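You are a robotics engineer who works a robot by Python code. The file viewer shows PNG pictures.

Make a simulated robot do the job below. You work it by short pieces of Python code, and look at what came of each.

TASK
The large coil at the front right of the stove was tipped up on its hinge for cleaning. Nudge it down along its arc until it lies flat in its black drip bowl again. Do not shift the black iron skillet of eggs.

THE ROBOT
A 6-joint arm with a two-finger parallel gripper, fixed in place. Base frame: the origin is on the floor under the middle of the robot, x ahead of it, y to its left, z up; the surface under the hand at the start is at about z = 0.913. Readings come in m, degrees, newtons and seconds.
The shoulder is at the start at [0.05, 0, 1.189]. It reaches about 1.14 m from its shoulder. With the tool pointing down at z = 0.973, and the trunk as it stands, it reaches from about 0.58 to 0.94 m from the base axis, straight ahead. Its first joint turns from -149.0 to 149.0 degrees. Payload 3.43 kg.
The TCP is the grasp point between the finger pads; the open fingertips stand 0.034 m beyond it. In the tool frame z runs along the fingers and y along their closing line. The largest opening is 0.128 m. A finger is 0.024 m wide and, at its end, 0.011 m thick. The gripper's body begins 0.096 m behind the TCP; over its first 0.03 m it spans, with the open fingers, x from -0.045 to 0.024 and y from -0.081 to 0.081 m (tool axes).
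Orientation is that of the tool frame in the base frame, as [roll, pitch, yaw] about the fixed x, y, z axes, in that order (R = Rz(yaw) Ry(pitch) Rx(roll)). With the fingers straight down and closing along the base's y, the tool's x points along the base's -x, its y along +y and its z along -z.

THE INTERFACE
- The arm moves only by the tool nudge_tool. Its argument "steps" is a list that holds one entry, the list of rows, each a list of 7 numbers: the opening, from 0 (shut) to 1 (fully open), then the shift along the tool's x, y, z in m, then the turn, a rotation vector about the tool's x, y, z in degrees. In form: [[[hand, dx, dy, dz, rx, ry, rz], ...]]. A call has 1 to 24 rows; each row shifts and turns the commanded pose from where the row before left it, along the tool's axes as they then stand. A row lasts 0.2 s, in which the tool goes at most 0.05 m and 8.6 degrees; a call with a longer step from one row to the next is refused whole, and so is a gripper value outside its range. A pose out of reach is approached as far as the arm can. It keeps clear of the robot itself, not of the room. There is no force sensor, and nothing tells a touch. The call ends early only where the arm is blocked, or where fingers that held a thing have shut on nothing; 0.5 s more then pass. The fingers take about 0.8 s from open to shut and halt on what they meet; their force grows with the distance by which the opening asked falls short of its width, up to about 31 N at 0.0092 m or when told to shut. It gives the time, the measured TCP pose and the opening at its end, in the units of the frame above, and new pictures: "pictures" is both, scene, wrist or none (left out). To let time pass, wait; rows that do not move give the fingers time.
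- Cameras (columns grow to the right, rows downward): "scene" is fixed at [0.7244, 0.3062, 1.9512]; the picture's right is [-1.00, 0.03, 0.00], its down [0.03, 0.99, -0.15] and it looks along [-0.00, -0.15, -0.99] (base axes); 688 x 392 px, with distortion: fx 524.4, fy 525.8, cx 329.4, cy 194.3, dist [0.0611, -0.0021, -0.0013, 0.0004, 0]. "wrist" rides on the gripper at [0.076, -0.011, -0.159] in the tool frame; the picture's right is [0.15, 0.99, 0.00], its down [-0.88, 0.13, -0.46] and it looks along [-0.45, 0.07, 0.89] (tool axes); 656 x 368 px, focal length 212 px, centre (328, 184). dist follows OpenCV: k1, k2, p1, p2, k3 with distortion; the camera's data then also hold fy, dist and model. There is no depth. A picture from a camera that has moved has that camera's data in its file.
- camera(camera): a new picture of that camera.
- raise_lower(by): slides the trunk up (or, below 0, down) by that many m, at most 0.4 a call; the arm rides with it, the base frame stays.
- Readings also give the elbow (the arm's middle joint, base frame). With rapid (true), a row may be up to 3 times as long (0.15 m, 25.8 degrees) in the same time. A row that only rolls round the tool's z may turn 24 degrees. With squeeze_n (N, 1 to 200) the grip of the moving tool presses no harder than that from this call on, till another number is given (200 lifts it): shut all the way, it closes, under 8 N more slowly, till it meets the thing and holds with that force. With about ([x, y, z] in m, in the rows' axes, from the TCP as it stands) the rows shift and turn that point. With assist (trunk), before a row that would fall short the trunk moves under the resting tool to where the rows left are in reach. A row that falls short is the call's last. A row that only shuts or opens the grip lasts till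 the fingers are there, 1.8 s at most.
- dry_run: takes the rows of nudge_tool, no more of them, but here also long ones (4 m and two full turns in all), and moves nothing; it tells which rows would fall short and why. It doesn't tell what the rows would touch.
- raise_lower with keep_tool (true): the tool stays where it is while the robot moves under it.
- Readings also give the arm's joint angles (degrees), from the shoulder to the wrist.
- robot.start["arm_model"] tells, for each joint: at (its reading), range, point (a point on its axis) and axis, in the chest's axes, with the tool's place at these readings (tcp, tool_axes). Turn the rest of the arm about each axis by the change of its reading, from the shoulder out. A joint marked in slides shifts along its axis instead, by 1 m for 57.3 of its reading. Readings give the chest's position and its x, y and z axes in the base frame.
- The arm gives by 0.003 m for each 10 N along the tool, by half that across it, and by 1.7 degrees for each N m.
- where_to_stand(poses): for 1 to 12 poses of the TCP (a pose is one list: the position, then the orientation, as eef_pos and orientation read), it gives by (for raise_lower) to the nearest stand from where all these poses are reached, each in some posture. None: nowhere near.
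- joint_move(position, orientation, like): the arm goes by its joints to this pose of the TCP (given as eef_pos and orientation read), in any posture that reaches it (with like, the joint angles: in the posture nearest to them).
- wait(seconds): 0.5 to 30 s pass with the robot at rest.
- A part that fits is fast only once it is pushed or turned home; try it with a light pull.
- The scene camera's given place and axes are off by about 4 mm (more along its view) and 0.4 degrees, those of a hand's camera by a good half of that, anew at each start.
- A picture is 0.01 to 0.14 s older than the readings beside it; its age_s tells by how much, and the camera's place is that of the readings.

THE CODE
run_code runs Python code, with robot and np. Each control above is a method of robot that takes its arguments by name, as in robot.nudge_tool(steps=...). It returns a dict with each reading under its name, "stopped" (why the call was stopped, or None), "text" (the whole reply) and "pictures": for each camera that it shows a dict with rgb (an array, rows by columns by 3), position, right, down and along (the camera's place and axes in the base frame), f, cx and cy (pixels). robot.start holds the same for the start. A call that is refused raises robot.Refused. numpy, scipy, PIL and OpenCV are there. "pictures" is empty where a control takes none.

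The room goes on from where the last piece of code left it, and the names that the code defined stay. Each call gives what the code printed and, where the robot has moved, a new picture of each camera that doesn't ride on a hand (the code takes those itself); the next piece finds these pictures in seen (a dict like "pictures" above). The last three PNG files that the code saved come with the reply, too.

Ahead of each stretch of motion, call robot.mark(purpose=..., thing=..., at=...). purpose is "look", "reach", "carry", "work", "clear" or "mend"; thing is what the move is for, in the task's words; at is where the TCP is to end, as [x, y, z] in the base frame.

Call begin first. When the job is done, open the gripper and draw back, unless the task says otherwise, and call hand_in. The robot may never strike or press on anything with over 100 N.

Request:
begin()

```text
The code runs in /workdir/runs/start0.
clock: 0.0
eef_pos: [0.7844, 0.2495, 1.1139]
orientation: [-179.9, 0.0, 180.0]
finger_gap: 0.1279
joint angles: [-18.7, 102.5, 0.0, 15.8, 0.0, -102.5, 18.7]
elbow: [0.6913, 0.2206, 1.3412]
trunk travel left (down, up): [-0.664, 0.046]
chest position: [0.0006, -0.0007, 1.189]
chest axes: [[1.0, 0.0, 0.0001], [0.0, 1.0, 0.0], [-0.0001, 0.0, 1.0]]
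at 0 s; pictures: scene
```

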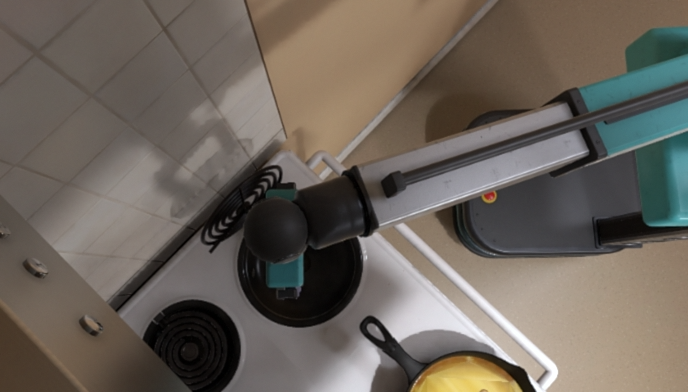

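```python
from PIL import Image
import cv2
print({k:v for k,v in robot.start.items() if k not in ('pictures',)})
s=robot.camera(camera='scene'); w=robot.camera(camera='wrist')
S0=s['pictures']['scene']; W0=w['pictures']['wrist']
for P in (S0,W0): print({k:v for k,v in P.items() if k!='rgb'})
Image.fromarray(S0['rgb']).resize((1376,784),Image.LANCZOS).save('s0.png')
Image.fromarray(W0['rgb']).resize((1312,736),Image.LANCZOS).save('w0.png')
Image.fromarray(S0['rgb'][130:350,170:400]).resize((1150,1100),Image.LANCZOS).save('s0c.png')
```

```text
{'stopped': None, 'text': 'clock: 0.0\neef_pos: [0.7844, 0.2495, 1.1139]\norientation: [-179.9, 0.0, 180.0]\nfinger_gap: 0.1279\njoint angles: [-18.7, 102.5, 0.0, 15.8, 0.0, -102.5, 18.7]\nelbow: [0.6913, 0.2206, 1.3412]\ntrunk travel left (down, up): [-0.664, 0.046]\nchest position: [0.0006, -0.0007, 1.189]\nchest axes: [[1.0, 0.0, 0.0001], [0.0, 1.0, 0.0], [-0.0001, 0.0, 1.0]]', 'clock': 0.0, 'eef_pos': [0.7844, 0.2495, 1.1139], 'orientation': [-179.9, 0.0, 180.0], 'finger_gap': 0.1279, 'joint angles': [-18.7, 102.5, 0.0, 15.8, 0.0, -102.5, 18.7], 'elbow': [0.6913, 0.2206, 1.3412], 'trunk travel left (down, up)': [-0.664, 0.046], 'chest position': [0.0006, -0.0007, 1.189], 'chest axes': [[1.0, 0.0, 0.0001], [0.0, 1.0, 0.0], [-0.0001, 0.0, 1.0]], 'arm_model': {'at': [-18.73, 102.47, 0.0, 15.76, 0.0, -102.47, 18.73], 'range': [[-147.0, 147.0], [38.0, 138.0], [0.0, 0.0], [0.0, 22.0], [-164.0, 164.0], [-115.0, 115.0], [-172.0, 172.0]], 'point': [[0.0501, 0.0, -0.1298], [0.0501, 0.0, 0.0002], [0.42, 0.1254, 0.0865], [0.6927, 0.2178, 0.1502], [0.6927, 0.2178, 0.1502], [0.7852, 0.2492, 0.1718], [0.7852, 0.2492, 0.1068]], 'axis': [[-0.0001, 0.0, -1.0], [0.3211, -0.9471, 0.0], [0.0, 0.0, 0.0], [0.9247, 0.3135, 0.2159], [0.9247, 0.3135, 0.2159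], [0.3211, -0.9471, 0.0], [0.0, 0.0, -1.0]], 'slides': [False, False, False, True, False, False, False], 'tcp': [0.7852, 0.2492, -0.0742], 'tool_axes': [[-1.0, 0.0, 0.0], [0.0, 1.0, 0.0], [0.0, 0.0, -1.0]]}}
{'position': array([0.7244, 0.3062, 1.9512]), 'right': array([-0.9997,  0.0257,  0.    ]), 'down': array([ 0.0254,  0.988 , -0.1525]), 'along': array([-0.0039, -0.1524, -0.9883]), 'f': 524.4, 'cx': 329.4, 'cy': 194.3, 'fy': 525.8, 'dist': array([ 0.0611, -0.0021, -0.0013,  0.0004,  0.    ]), 'model': 'radial', 'age_s': 0.047}
{'position': array([0.708 , 0.2377, 1.2715]), 'right': array([-0.1466,  0.9892, -0.001 ]), 'down': array([0.8807, 0.131 , 0.4551]), 'along': array([ 0.4503,  0.0658, -0.8904]), 'f': 212.2, 'cx': 328.0, 'cy': 184.0, 'age_s': 0.034}
at 0 s; pictures: s0.png, w0.png, s0c.png
```

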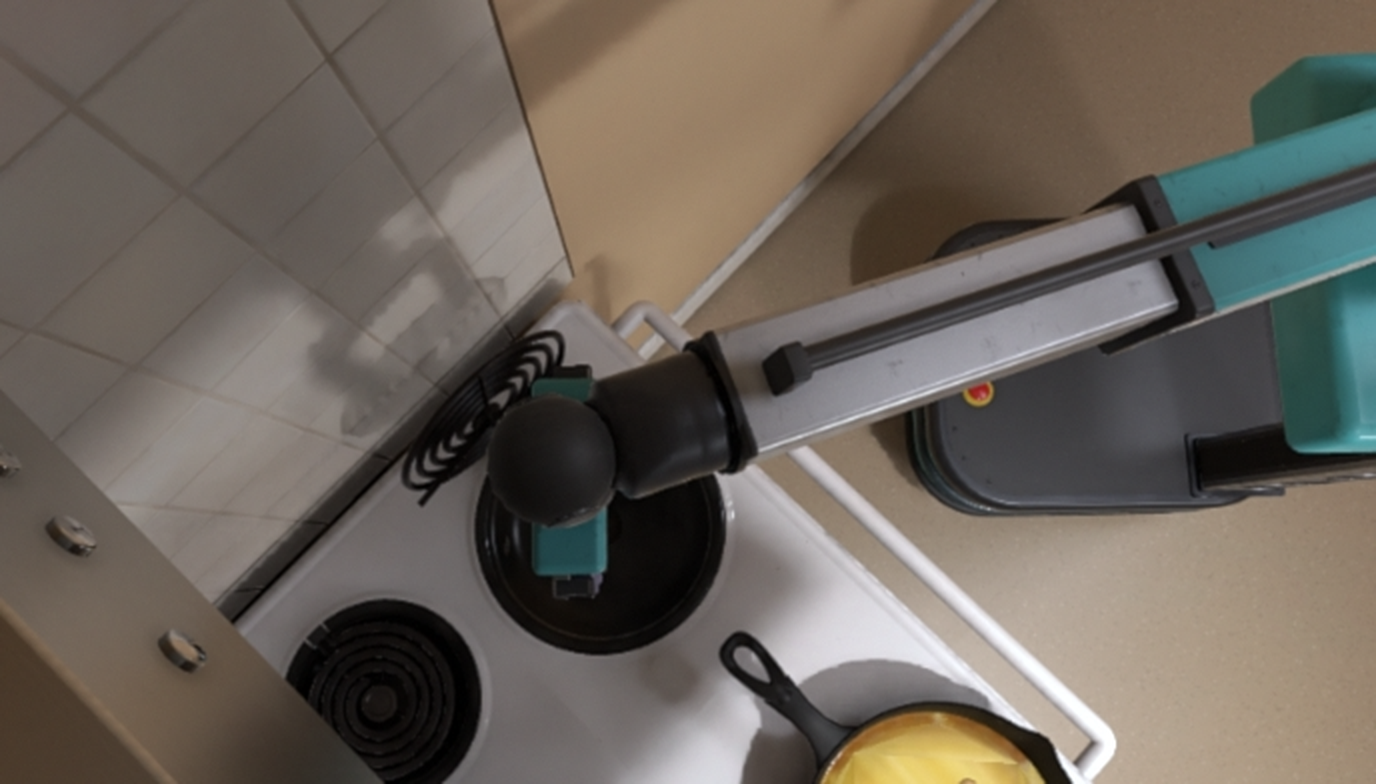

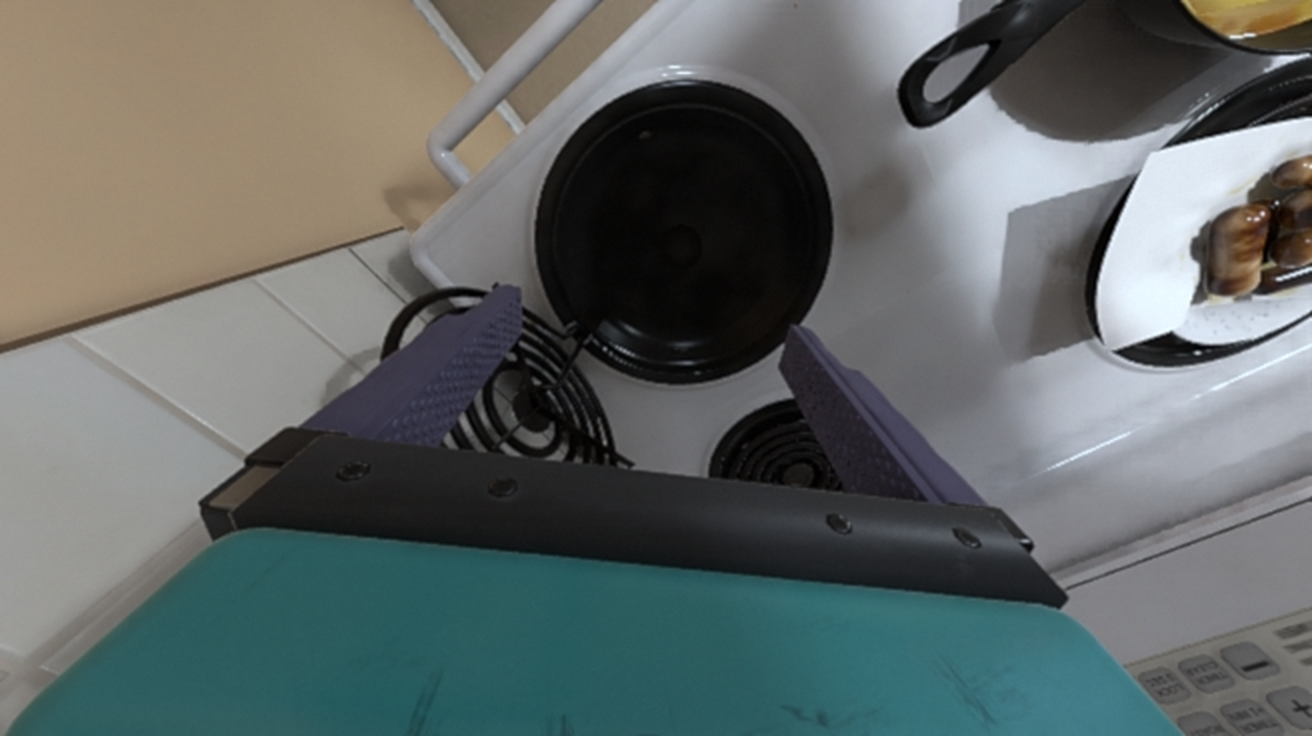

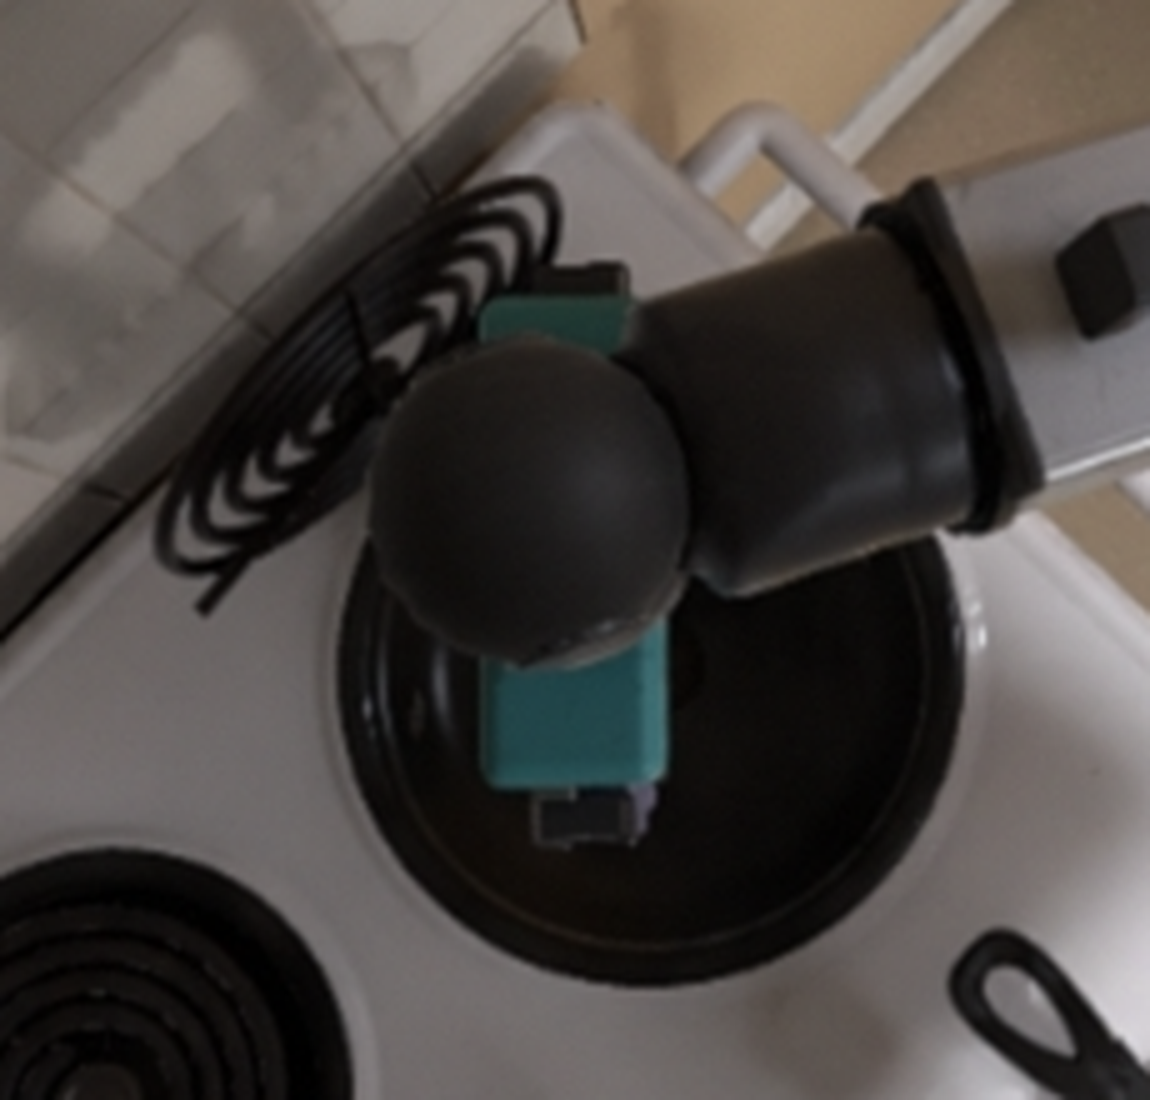

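```python
def ray(P,u,v):
    fx=P['f']; fy=P.get('fy',fx)
    if 'dist' in P:
        K=np.array([[fx,0,P['cx']],[0,fy,P['cy']],[0,0,1]])
        x,y=cv2.undistortPoints(np.array([[[u,v]]],float),K,np.array(P['dist']))[0,0]
    else: x=(u-P['cx'])/fx; y=(v-P['cy'])/fy
    d=P['along']+x*P['right']+y*P['down']; return d/np.linalg.norm(d)
def onz(P,u,v,z):
    d=ray(P,u,v); return P['position']+d*(z-P['position'][2])/d[2]
def proj(P,X):
    X=np.atleast_2d(X)-P['position']
    c=np.stack([X@P['right'],X@P['down'],X@P['along']],1)
    fx=P['f']; fy=P.get('fy',fx)
    K=np.array([[fx,0,P['cx']],[0,fy,P['cy']],[0,0,1]])
    return cv2.projectPoints(c,np.zeros(3),np.zeros(3),K,np.array(P.get('dist',np.zeros(5))))[0][:,0]
def tri(obs):
    A=np.zeros((3,3));b=np.zeros(3)
    for P,u,v in obs:
        d=ray(P,u,v);M=np.eye(3)-np.outer(d,d);A+=M;b+=M@P['position']
    X=np.linalg.solve(A,b)
    return X,[np.round(proj(P,X)[0]-[u,v],1) for P,u,v in obs]
def crop(P,x0,y0,x1,y1,k,name,gam=0.55,pts=None,grid=10):
    im=P['rgb'][y0:y1,x0:x1].astype(float)/255
    im=(im**gam*255).astype(np.uint8)
    im=cv2.resize(im,None,fx=k,fy=k,interpolation=cv2.INTER_CUBIC)
    if grid:
      for x in range((x0//grid+1)*grid,x1,grid):
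        X=int((x-x0+.5)*k); cv2.line(im,(X,0),(X,8),(255,255,0),1); cv2.putText(im,str(x),(X-12,22),0,0.4,(255,255,0),1)
      for y in range((y0//grid+1)*grid,y1,grid):
        Y=int((y-y0+.5)*k); cv2.line(im,(0,Y),(8,Y),(255,255,0),1); cv2.putText(im,str(y),(10,Y+4),0,0.4,(255,255,0),1)
    if pts is not None:
        for p in pts: cv2.circle(im,(int((p[0]-x0+.5)*k),int((p[1]-y0+.5)*k)),2,(255,0,0),-1)
    Image.fromarray(im).save(name)
crop(W0,180,125,330,245,8,'a.png')
crop(S0,190,145,300,265,9,'b.png')
crop(S0,130,285,250,392,9,'c.png')
for uv in [(267.5,119),(416,113),(340,39.5),(340,192)]: print(onz(W0,*uv,0.913))
for uv in [(237,264),(362.5,259),(300,327)]: print(onz(S0,*uv,0.913))
print('stove side edge',[onz(S0,*uv,0.913) for uv in [(120,311),(195,233),(277,152)]])
print('front edge',[onz(S0,*uv,0.913) for uv in [(293,152),(382,237),(500,350)]])
```

```text
[0.78541838 0.14843131 0.913     ]
[0.74059264 0.38624107 0.913     ]
[0.66089747 0.24741652 0.913     ]
[0.90308049 0.28970304 0.913     ]
[0.90475835 0.27921855 0.913     ]
[0.65861293 0.27600416 0.913     ]
[0.78343318 0.40202837 0.913     ]
stove side edge [array([1.12717746, 0.36157713, 0.913     ]), array([0.9874172 , 0.21641718, 0.913     ]), array([0.82422268, 0.05694034, 0.913     ])]
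front edge [array([0.79183386, 0.05774033, 0.913     ]), array([0.61855624, 0.23394957, 0.913     ]), array([0.40473112, 0.45242565, 0.913     ])]
at 0 s; pictures: a.png, b.png, c.png
```

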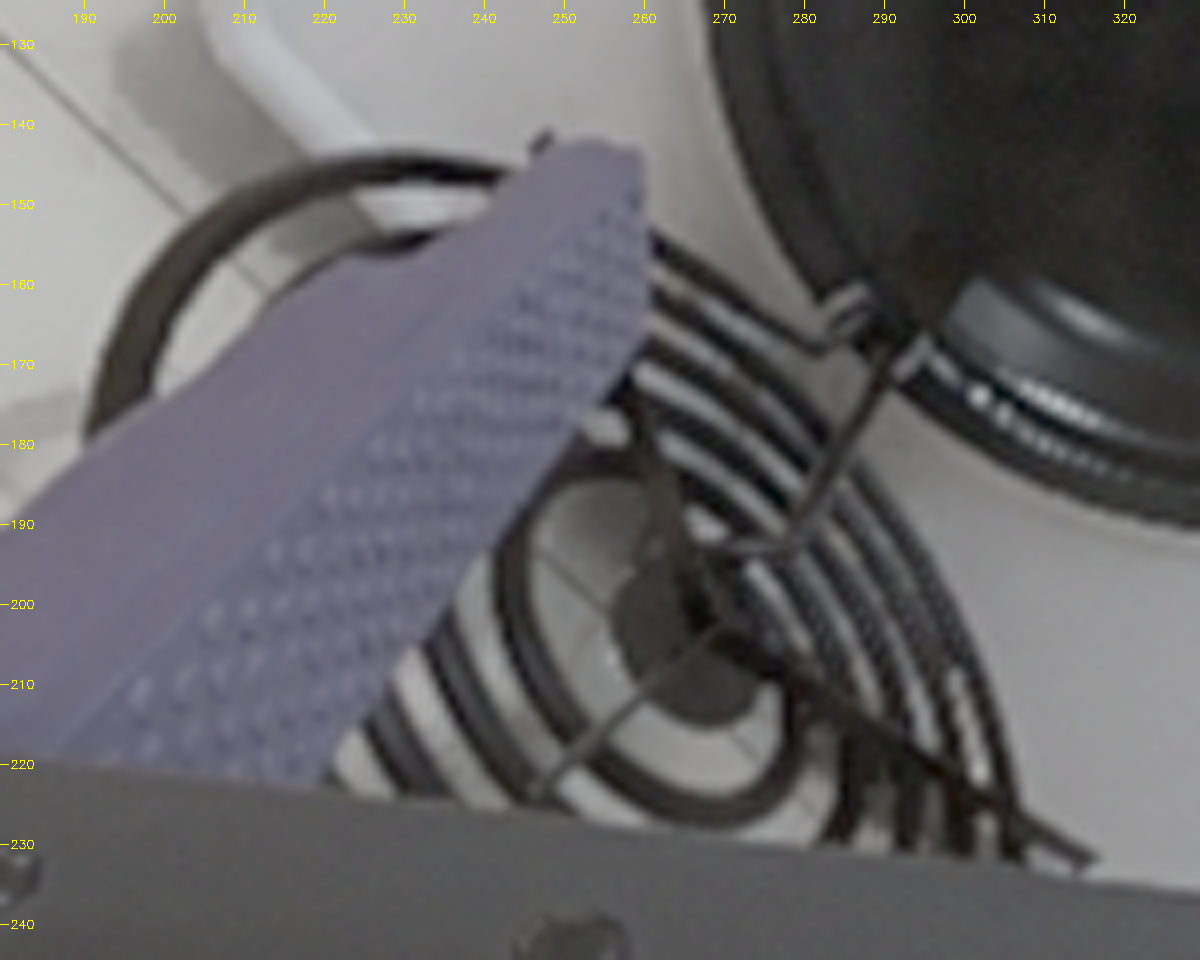

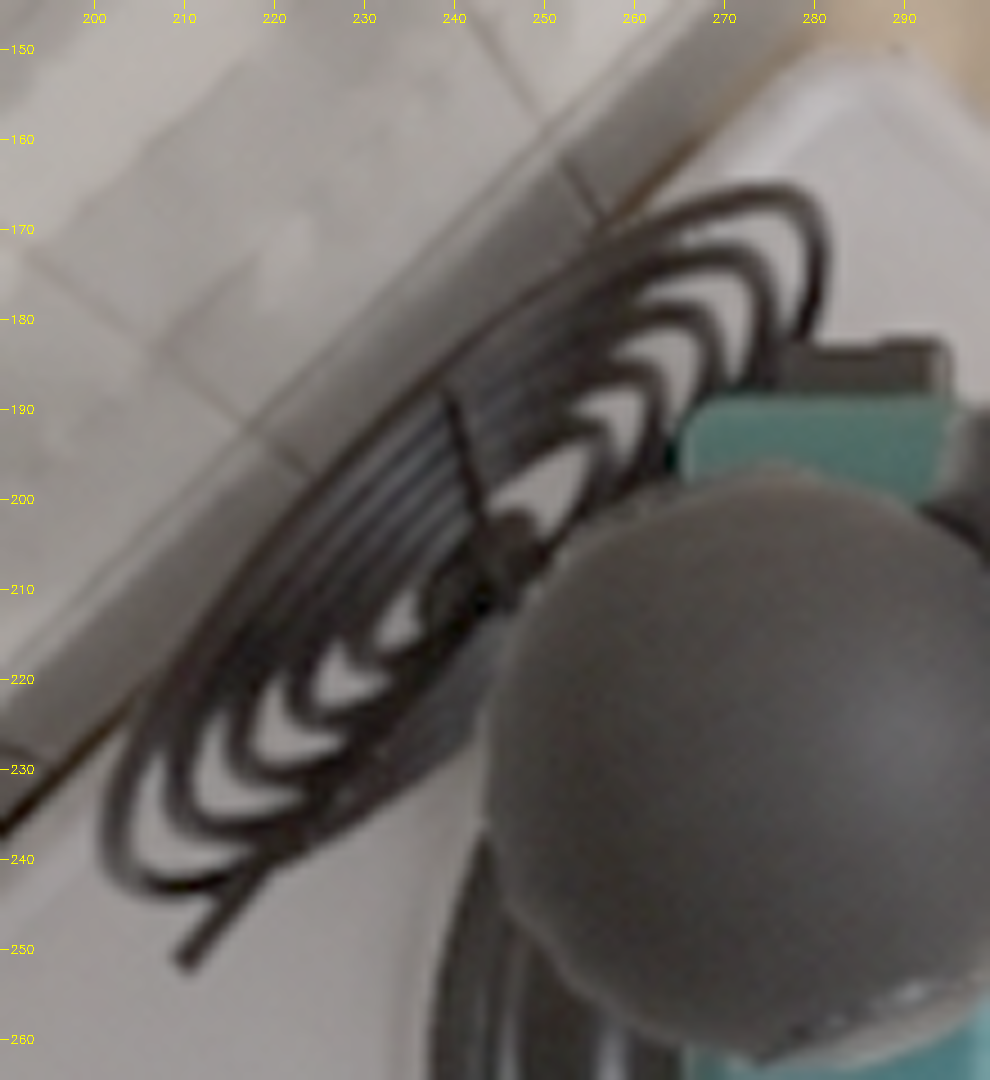

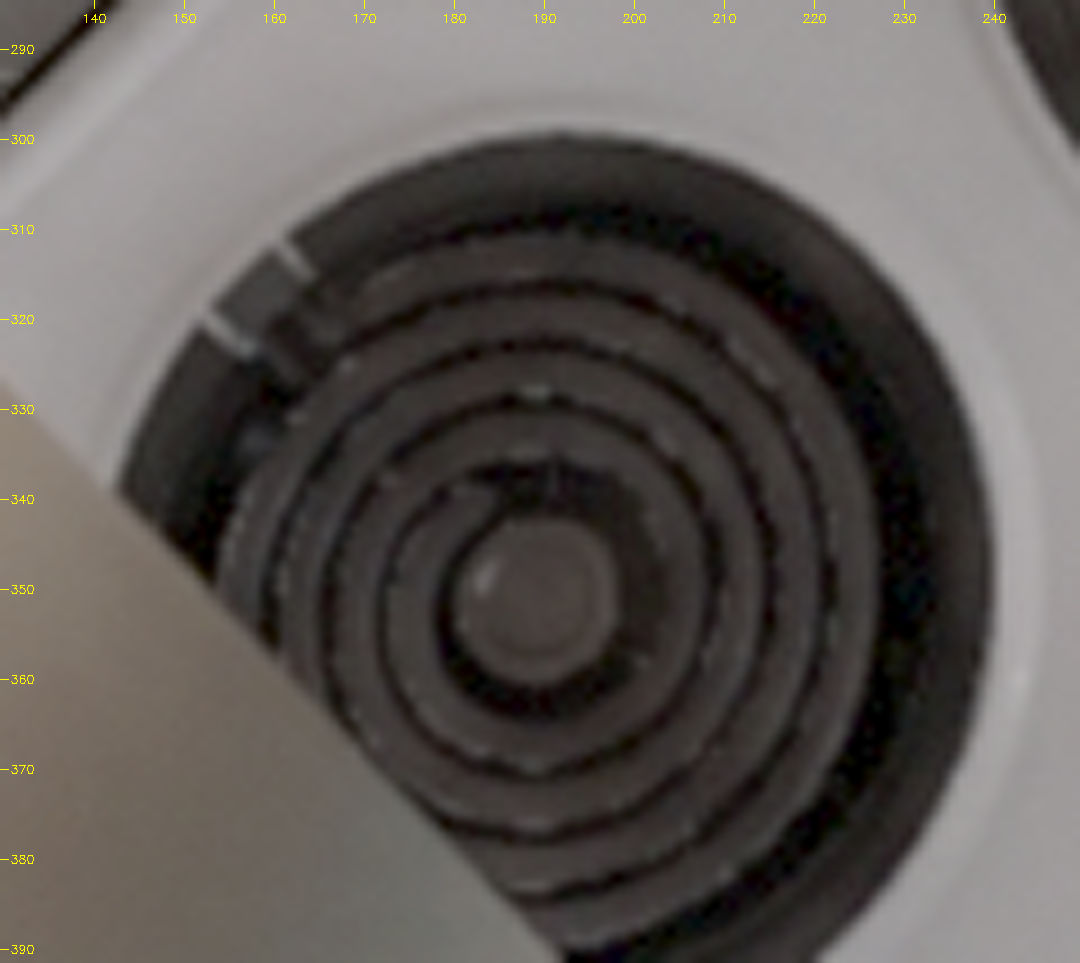

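```python
from scipy.optimize import least_squares
from scipy.ndimage import map_coordinates
def rim(P,c,angs,z,r0=0.108,r1=0.135):
    g=P['rgb'].astype(float).mean(2); out=[]
    for a in np.radians(angs):
        rs=np.linspace(r0,r1,100)
        X=np.stack([c[0]+rs*np.cos(a),c[1]+rs*np.sin(a),z+0*rs],1)
        uv=proj(P,X); v=map_coordinates(g,[uv[:,1],uv[:,0]],order=1)
        if v[-10:].mean()<60 or v[:10].mean()>45: continue
        th=(np.median(v[-15:])+np.median(v[:15]))/2
        i=np.where(v<th)[0][-1]; out.append(uv[i])
    return np.array(out)
def fitc(P,uv,z):
    X=np.array([onz(P,*p,z) for p in uv])
    r=least_squares(lambda p:np.hypot(X[:,0]-p[0],X[:,1]-p[1])-p[2],[.78,.27,.12],loss='soft_l1',f_scale=.001)
    return r.x.round(4),np.std(r.fun).round(4),len(uv)
us=rim(S0,(.782,.278),np.arange(-10,200,5),.913)
uw=rim(W0,(.782,.27),np.r_[np.arange(-30,30,5),np.arange(70,290,5)],.913)
for z in (.905,.913,.92,.925): print(z,fitc(S0,us,z),fitc(W0,uw,z))
print('spider tip back',tri([(S0,210,252),(W0,316,232)]))
print('spider centre',tri([(S0,245,209),(W0,269.5,203)]))
print('skillet handle hole',tri([(S0,374.5,330),(W0,476,36)]))
print('stove corner',tri([(S0,286,151),(W0,205,123)]))
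print('small hub',tri([(S0,189,351),(W0,398,237)]))
for z in (.905,.913,.92):
    print(z,onz(W0,285,162,z),onz(W0,293.5,169,z))
print(onz(S0,189,351,.925),onz(S0,162,313,.918),onz(S0,154.5,321.5,.918))
```

```text
0.905 (array([0.7826, 0.279 , 0.1237]), np.float64(0.0003), 42) (array([0.7833, 0.2709, 0.1254]), np.float64(0.0005), 55)
0.913 (array([0.7821, 0.2792, 0.1227]), np.float64(0.0003), 42) (array([0.7817, 0.2702, 0.1227]), np.float64(0.0005), 55)
0.92 (array([0.7817, 0.2794, 0.1219]), np.float64(0.0003), 42) (array([0.7802, 0.2696, 0.1203]), np.float64(0.0004), 55)
0.925 (array([0.7815, 0.2795, 0.1213]), np.float64(0.0003), 42) (array([0.7792, 0.2691, 0.1186]), np.float64(0.0004), 55)
spider tip back (array([0.94039821, 0.2550369 , 0.99237035]), [array([-0.3, -1.8]), array([ 2. , -0.1])])
spider centre (array([0.87017259, 0.18440341, 1.03006932]), [array([ 0.2, -1.2]), array([1.6, 0.4])])
skillet handle hole (array([0.64309584, 0.4050213 , 0.96811297]), [array([ 1. , -0.3]), array([-0.3,  2. ])])
stove corner (array([0.80246568, 0.05963388, 0.93583824]), [array([ 0.8, -0.6]), array([0.9, 1.2])])
small hub (array([0.99763205, 0.43850673, 0.90759919]), [array([-0.8, -1. ]), array([ 1. , -0.5])])
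0.905 [0.85997506 0.17974375 0.905     ] [0.87165205 0.19626378 0.905     ]
0.913 [0.85665773 0.18100882 0.913     ] [0.86807984 0.19716826 0.913     ]
0.92 [0.85375507 0.18211576 0.92      ] [0.86495415 0.19795967 0.92      ]
[0.99156863 0.43818327 0.925     ] [1.04608714 0.36769606 0.918     ] [1.05972741 0.38295962 0.918     ]
at 0 s; pictures: none, as the robot has not moved
```

```python
from scipy.spatial.transform import Rotation as Rot
def fixS(P):
    Q=dict(P); R=Rot.from_rotvec([-0.0058,0,0]).as_matrix()
    for k in ('right','down','along'): Q[k]=R@P[k]
    Q['position']=P['position']+[0,-0.0025,0]; return Q
S=fixS(S0); print(fitc(S,us,.913))
C=np.array([.7818,.2705,0]); an=np.radians(-45.4)
wv=np.array([np.cos(an),np.sin(an),0]); av=np.array([-np.sin(an),np.cos(an),0]); ez=np.array([0,0,1.])
def loc(X): X=np.array(X)-C; return np.array([X@wv,X@av,X[2]]).round(4)
def wor(r,a,z): return C+r*wv+a*av+z*ez
for n,o in [('tip back',[(S,210,252),(W0,316,232)]),('spider c',[(S,245,209),(W0,269.5,203)]),('hub',[(S,242.5,208),(W0,266.5,204)]),('tile corner top of strip',[(S,283,129),(W0,201,114)])]:
    X,e=tri(o); print(n,loc(X),e)
print([loc(onz(W0,*p,.915)) for p in [(285,162),(293.5,169)]])
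print('edge',[loc(onz(S,*uv,0.913)) for uv in [(120,311),(195,233),(262,165)]])
crop(W0,0,90,240,260,5,'a.png',gam=1,grid=20)
crop(S0,90,60,310,320,5,'b.png',gam=0.7,grid=20)
```

```text
(array([0.7821, 0.2706, 0.1227]), np.float64(0.0003), 42)
tip back [0.1244 0.0984 0.995 ] [array([0. , 0.3]), array([-0.3,  0. ])]
spider c [1.2730e-01 2.0000e-04 1.0277e+00] [array([-0.2,  1. ]), array([-1.3, -0.3])]
hub [0.1333 0.0011 1.024 ] [array([-0.1,  0.3]), array([-0.3, -0.1])]
tile corner top of strip [ 0.2536 -0.1874  0.7643] [array([-1. ,  0.7]), array([-0.8, -1.1])]
[array([ 0.1155, -0.0099,  0.915 ]), array([0.112 , 0.0095, 0.915 ])]
edge [array([0.1837, 0.3038, 0.913 ]), array([0.1891, 0.1025, 0.913 ]), array([ 0.1911, -0.0858,  0.913 ])]
at 0 s; pictures: a.png, b.png
```

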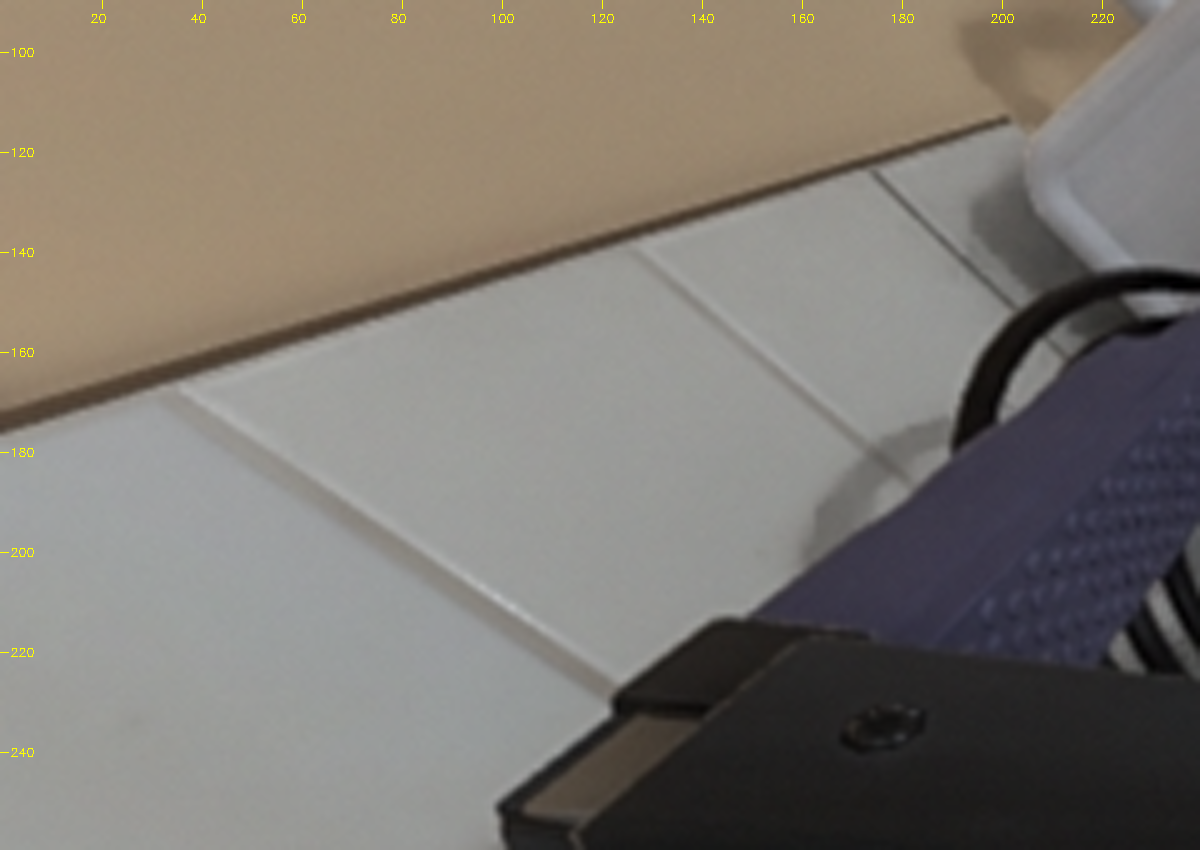

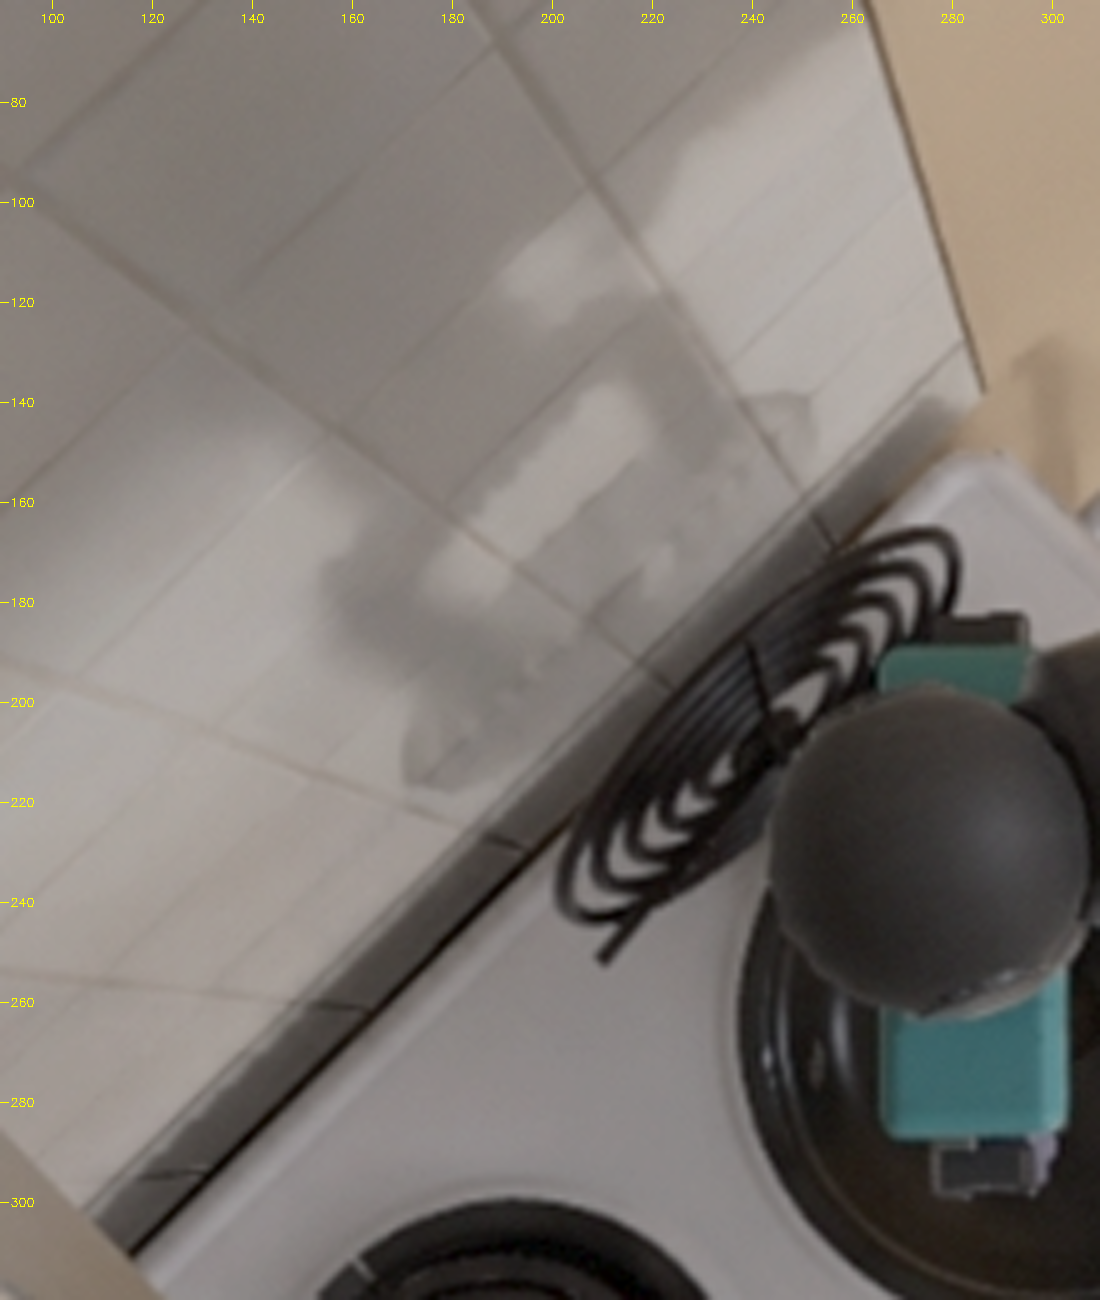

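```python
for n,o in [('bottom',[(S,286.5,138),(W0,201,114)]),('line',[(S,282.5,128),(W0,174,123.5)])]:
    X,e=tri(o); print(n,loc(X),e)
# outer turn centre-line
ps=[(279,181),(280.7,174),(279,168),(274.5,166.2),(268,167.5),(260,171),(250,177),(240,184.5),(230,194),(220,205.5),(212,216.5),(205,228),(202,237),(204,241.5),(209,243.2),(214,242.3)]
pw=[(195,173),(197,166),(203,157),(212,149.5),(222,145.5),(232,145),(241,146.5),(263,155.5),(272,162),(298,205),(303,217),(306,228)]
def plane_pt(P,uv,r0,th):
    n=wv*np.sin(th)+ez*np.cos(th); X0=wor(r0,0,1.024); d=ray(P,*uv)
    X=P['position']+d*((X0-P['position'])@n)/(d@n)
    e=-wv*np.cos(th)+ez*np.sin(th)
    return np.array([(X-X0)@av,(X-X0)@e])
def spiral(p,ph):
    r0,z0,th,R,k=p
    e=-wv*np.cos(th)+ez*np.sin(th); rr=R+k*ph/(2*np.pi)
    return wor(r0,0,z0)+np.outer(rr*np.cos(ph),e)-np.outer(rr*np.sin(ph),av)
ph=np.linspace(-np.pi,np.pi,2000)
def res(p):
    X=spiral(p,ph); o=[]
    for P,pts in ((S,ps),(W0,pw)):
        uv=proj(P,X)
        for q in pts:
            i=min(np.argmin(((uv-q)**2).sum(1)),len(uv)-2); t=uv[i+1]-uv[i]; t/=np.linalg.norm(t)
            o.append((q[0]-uv[i,0])*t[1]-(q[1]-uv[i,1])*t[0])
    return np.array(o)
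r=least_squares(res,[.135,1.024,np.radians(97),.093,.013],x_scale=[.01,.01,.1,.01,.01]); print(r.x,np.degrees(r.x[2]),r.fun.round(1))
print('top',loc(spiral(r.x,np.array([0.]))[0]))
X=spiral(r.x,ph[::25])
crop(W0,180,125,330,245,7,'a.png',pts=proj(W0,X))
crop(S0,190,145,300,265,8,'b.png',pts=proj(S,X))
print('tcp',loc(robot.start['eef_pos']))
```

```text
bottom [ 0.2144 -0.17    0.8352] [array([-0.3,  0.2]), array([-0.2, -0.3])]
line [ 0.2131 -0.1674  0.9223] [array([-0.2,  0.2]), array([-0.2, -0.3])]
[0.13554439 1.02646645 1.66312229 0.09138598 0.0144934 ] 95.28988778792855 [ 0.1  0.1  0.3  0.4  0.2  0.1  0.3  0.4  0.1 -0.4 -0.7 -0.3  0.5  0.1
  0.2  0.2 -0.2  0.  -0.4 -0.3  0.1 -0.  -0.2  0.3  0.3 -1.1 -0.2  0.8]
top [ 0.144  -0.      1.1175]
tcp [ 0.0168 -0.0129  1.1139]
at 0 s; pictures: a.png, b.png
```

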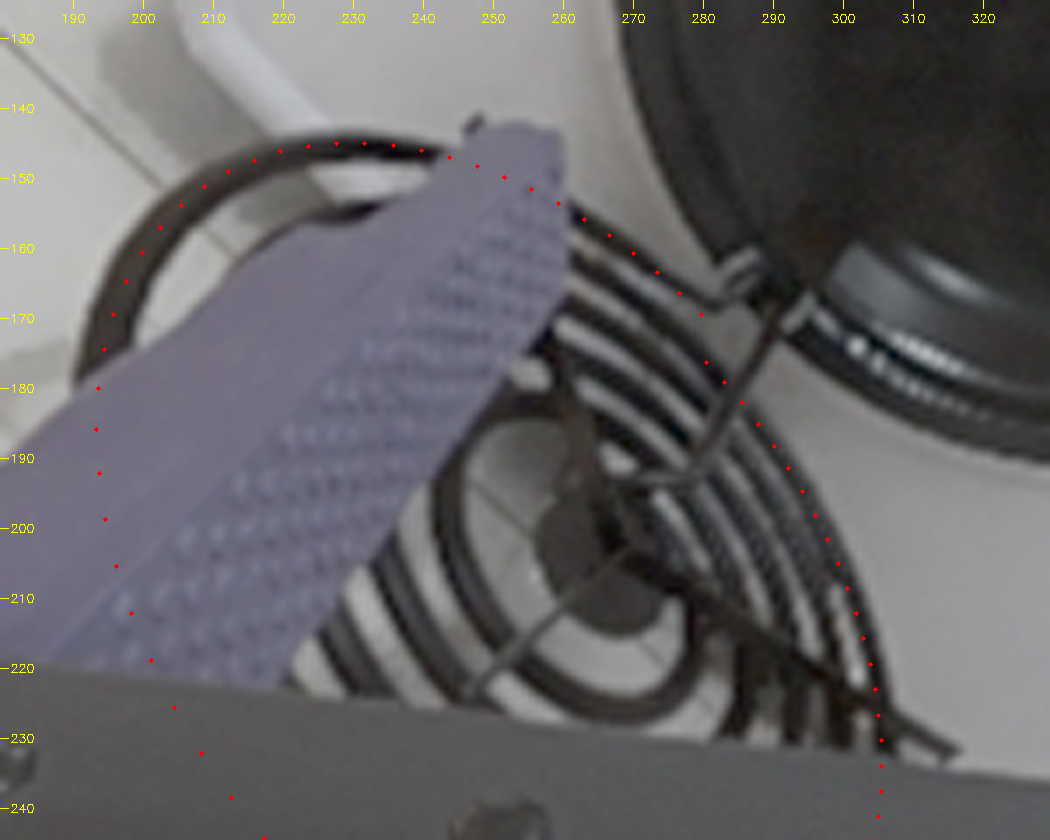

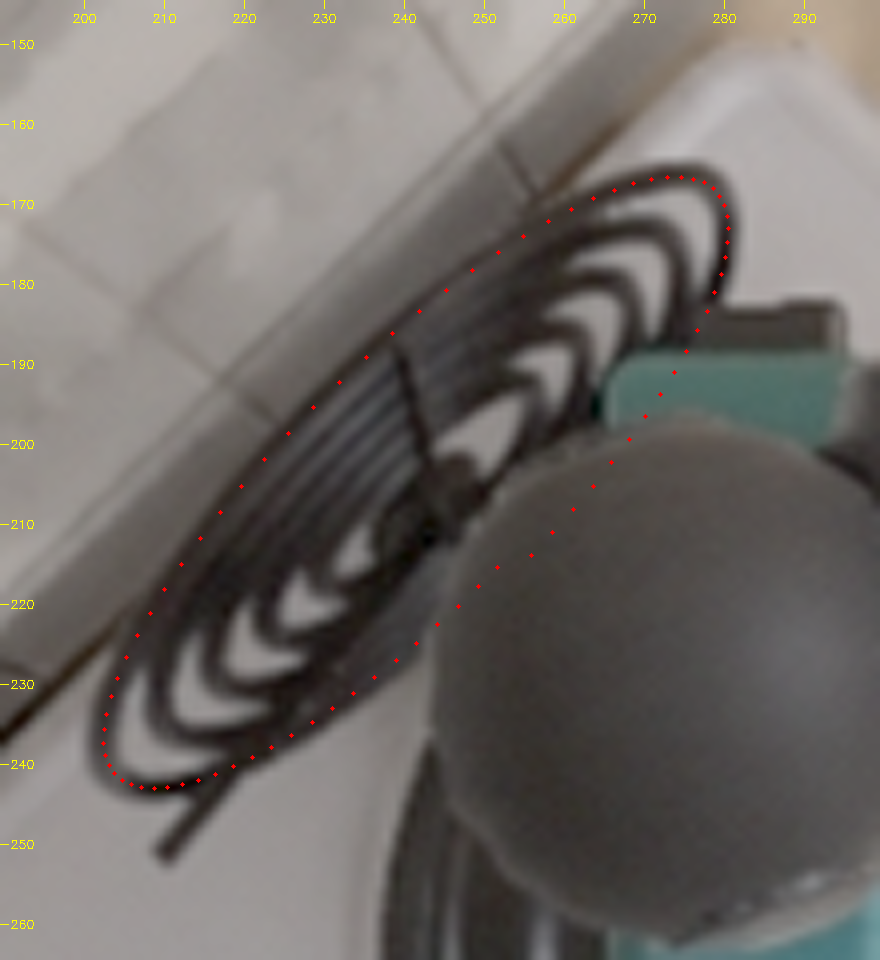

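```python
from scipy.interpolate import CubicSpline
from scipy.spatial.transform import Slerp
def Rtool(tilt):
    t=np.radians(tilt); z=-ez*np.cos(t)+wv*np.sin(t); y=av; x=np.cross(y,z)
    return Rot.from_matrix(np.stack([x,y,z],1))
def pose(r): return np.array(r['eef_pos']),Rot.from_euler('xyz',r['orientation'],degrees=True)
def rows(cur,poses,hand=0):
    p,R=cur; o=[]
    for q,Q in poses:
        o.append([hand]+[float(v) for v in R.inv().apply(q-p)]+[float(v) for v in (R.inv()*Q).as_rotvec(degrees=True)]); p,R=q,Q
    return o
cur=pose(robot.start)
T0=loc(cur[0]+cur[1].apply([0,0,.034]))
kn=np.array([T0,[.05,-.009,1.132],[.11,-.003,1.158],[.158,0,1.152],[.175,0,1.127],[.177,0,1.100]])
d=np.r_[0,np.cumsum(np.linalg.norm(np.diff(kn,axis=0),axis=1))]; cs=CubicSpline(d/d[-1],kn,bc_type='natural')
sl=Slerp([0,1],Rot.concatenate([cur[1],Rtool(15)]))
N=13; app=[]
for i in range(1,N+1):
    t=i/N; s_=0.5*t+0.5*(3*t*t-2*t**3); Q=sl(min(1,i/8)); T=wor(*cs(s_)); app.append((T-Q.apply([0,0,.034]),Q)); print(loc(T))
RH,ZH,HT,RHO=.114,.914,.015,.185
def arc(th,tilt,rho=RHO,ht=HT):
    t=np.radians(th); E=wor(RH-rho*np.cos(t)+ht*np.sin(t),0,ZH+rho*np.sin(t)+ht*np.cos(t)); Q=Rtool(tilt)
    return E-Q.apply([.012,0,.034]),Q
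ra=rows(cur,app); print(np.round(ra,3))
print(robot.dry_run(steps=[rows(cur,app+[arc(t,15*t/95) for t in range(95,-1,-10)]+[arc(0,0)])])['text'])
```

```text
[ 0.0218 -0.0123  1.0901]
[ 0.0286 -0.0115  1.1032]
[ 0.0378 -0.0104  1.1179]
[ 0.0502 -0.009   1.1322]
[ 0.0669 -0.0071  1.1441]
[ 0.0874 -0.0051  1.1527]
[ 0.1103 -0.003   1.1581]
[ 0.1336 -0.0012  1.1596]
[ 1.5390e-01 -1.0000e-04  1.1545e+00]
[1.6820e-01 1.0000e-04 1.1415e+00]
[ 0.1754 -0.      1.1253]
[ 0.1771 -0.      1.111 ]
[ 0.177 -0.     1.1  ]
[[ 0.000e+00 -3.000e-03 -3.000e-03 -1.000e-02  7.310e-01 -1.771e+00
   5.643e+00]
 [ 0.000e+00 -5.000e-03 -3.000e-03 -1.300e-02  7.310e-01 -1.771e+00
   5.643e+00]
 [ 0.000e+00 -8.000e-03 -4.000e-03 -1.400e-02  7.310e-01 -1.771e+00
   5.643e+00]
 [ 0.000e+00 -1.200e-02 -5.000e-03 -1.300e-02  7.310e-01 -1.771e+00
   5.643e+00]
 [ 0.000e+00 -1.600e-02 -5.000e-03 -1.000e-02  7.310e-01 -1.771e+00
   5.643e+00]
 [ 0.000e+00 -2.000e-02 -4.000e-03 -5.000e-03  7.310e-01 -1.771e+00
   5.643e+00]
 [ 0.000e+00 -2.200e-02 -2.000e-03 -1.000e-03  7.310e-01 -1.771e+00
   5.643e+00]
 [ 0.000e+00 -2.200e-02 -0.000e+00  4.000e-03  7.310e-01 -1.771e+00
   5.643e+00]
 [ 0.000e+00 -1.800e-02  1.000e-03  1.000e-02  0.000e+00  0.000e+00
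   0.000e+00]
 [ 0.000e+00 -1.000e-02  0.000e+00  1.600e-02  0.000e+00  0.000e+00
   0.000e+00]
 [ 0.000e+00 -3.000e-03 -0.000e+00  1.700e-02  0.000e+00  0.000e+00
   0.000e+00]
 [ 0.000e+00  2.000e-03 -0.000e+00  1.400e-02  0.000e+00  0.000e+00
   0.000e+00]
 [ 0.000e+00  3.000e-03  0.000e+00  1.100e-02  0.000e+00  0.000e+00
   0.000e+00]]
every row is in reach
at 0 s; pictures: scene
```

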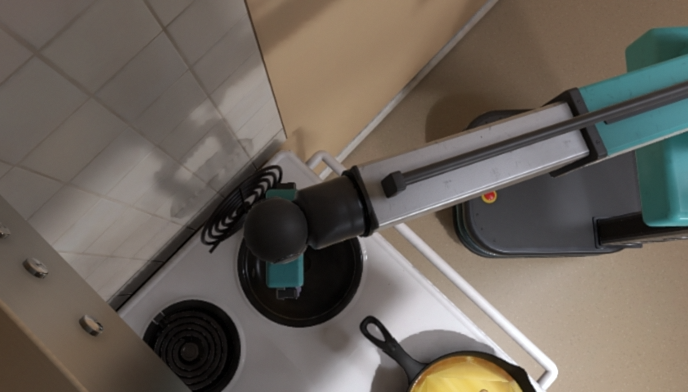

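```python
robot.mark(purpose='reach',thing='large coil at the front right',at=[float(v) for v in app[-1][0]])
r1=robot.nudge_tool(steps=[ra],pictures='both'); print(r1['text'])
W1=r1['pictures']['wrist']; S1=fixS(r1['pictures']['scene'])
def coil(th):
    t=np.radians(th); return spiral([RH-RH*np.cos(t)+.011*np.sin(t),ZH+RH*np.sin(t)+.011*np.cos(t),t,.0914,.0145],ph[::25])
cur=pose(r1); print(loc(cur[0]+cur[1].apply([0,0,.034])))
crop(W1,150,0,500,280,3,'a.png',gam=.7,pts=proj(W1,coil(95.3)),grid=20)
```

```text
clock: 3.1
eef_pos: [0.9003, 0.1502, 1.1321]
orientation: [179.9, 15.0, 134.7]
finger_gap: 0.0
joint angles: [-13.6, 102.4, 0.0, 18.8, -12.7, -94.3, 57.1]
elbow: [0.7611, 0.1713, 1.3488]
joints allow a turn about the tool's z of: [110.0, -230.0]
trunk travel left (down, up): [-0.664, 0.046]
chest position: [0.0007, -0.0007, 1.189]
chest axes: [[1.0, 0.0, 0.0], [0.0, 1.0, 0.0], [0.0, 0.0, 1.0]]
[ 0.1777 -0.      1.0993]
at 3 s; pictures: scene, a.png
```

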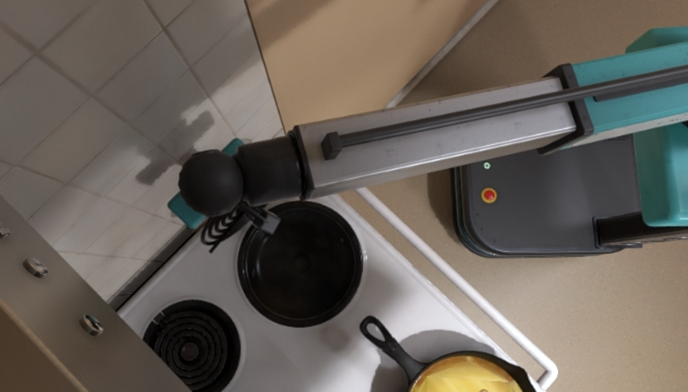

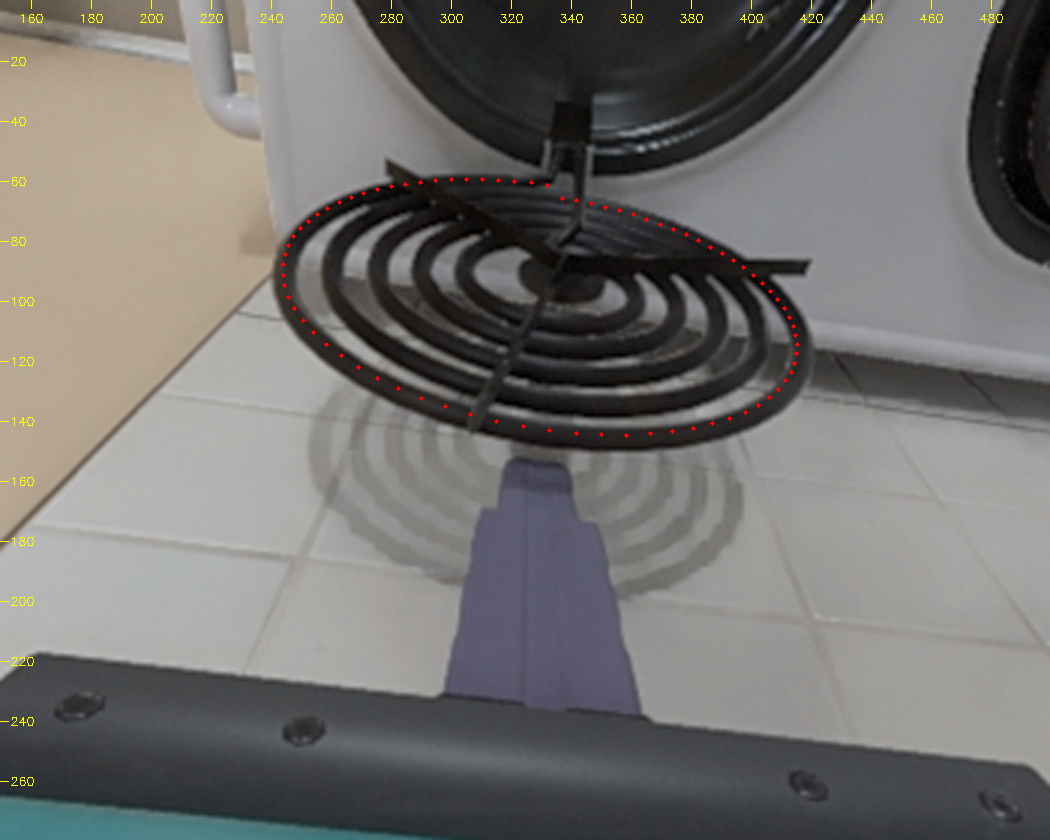

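```python
ths=[97,94.5,91.5,88,84,79.5,75,70,65,60,55,50,45,40,35,30,26,22.5,20]
ps_=[arc(t,15*min(1,t/90)) for t in ths]
robot.mark(purpose='work',thing='large coil at the front right',at=[float(v) for v in ps_[-1][0]])
r2=robot.nudge_tool(steps=[rows(cur,ps_)],pictures='both'); print(r2['text'],r2['stopped'])
W2=r2['pictures']['wrist']; S2=fixS(r2['pictures']['scene'])
cur=pose(r2); print(loc(cur[0]+cur[1].apply([0.012,0,.034])),cur[0]-ps_[-1][0])
crop(W2,150,0,500,280,3,'a.png',gam=.6,pts=proj(W2,coil(20)),grid=20)
crop(S2,210,170,420,360,5,'b.png',gam=.6,pts=proj(S2,coil(20)),grid=20)
```

```text
clock: 7.4
eef_pos: [0.7502, 0.3033, 1.025]
orientation: [-179.9, 3.5, 134.4]
finger_gap: 0.0
joint angles: [-24.5, 96.3, 0.0, 13.9, -3.3, -95.1, 69.8]
elbow: [0.6498, 0.2725, 1.2611]
joints allow a turn about the tool's z of: [100.0, -240.0]
trunk travel left (down, up): [-0.664, 0.046]
chest position: [0.0006, -0.0006, 1.189]
chest axes: [[1.0, 0.0, 0.0001], [0.0, 1.0, -0.0001], [-0.0001, 0.0001, 1.0]] None
[-5.540e-02  5.000e-04  9.903e-01] [-0.0002067   0.00096527 -0.00100933]
at 7 s; pictures: scene, a.png, b.png
```

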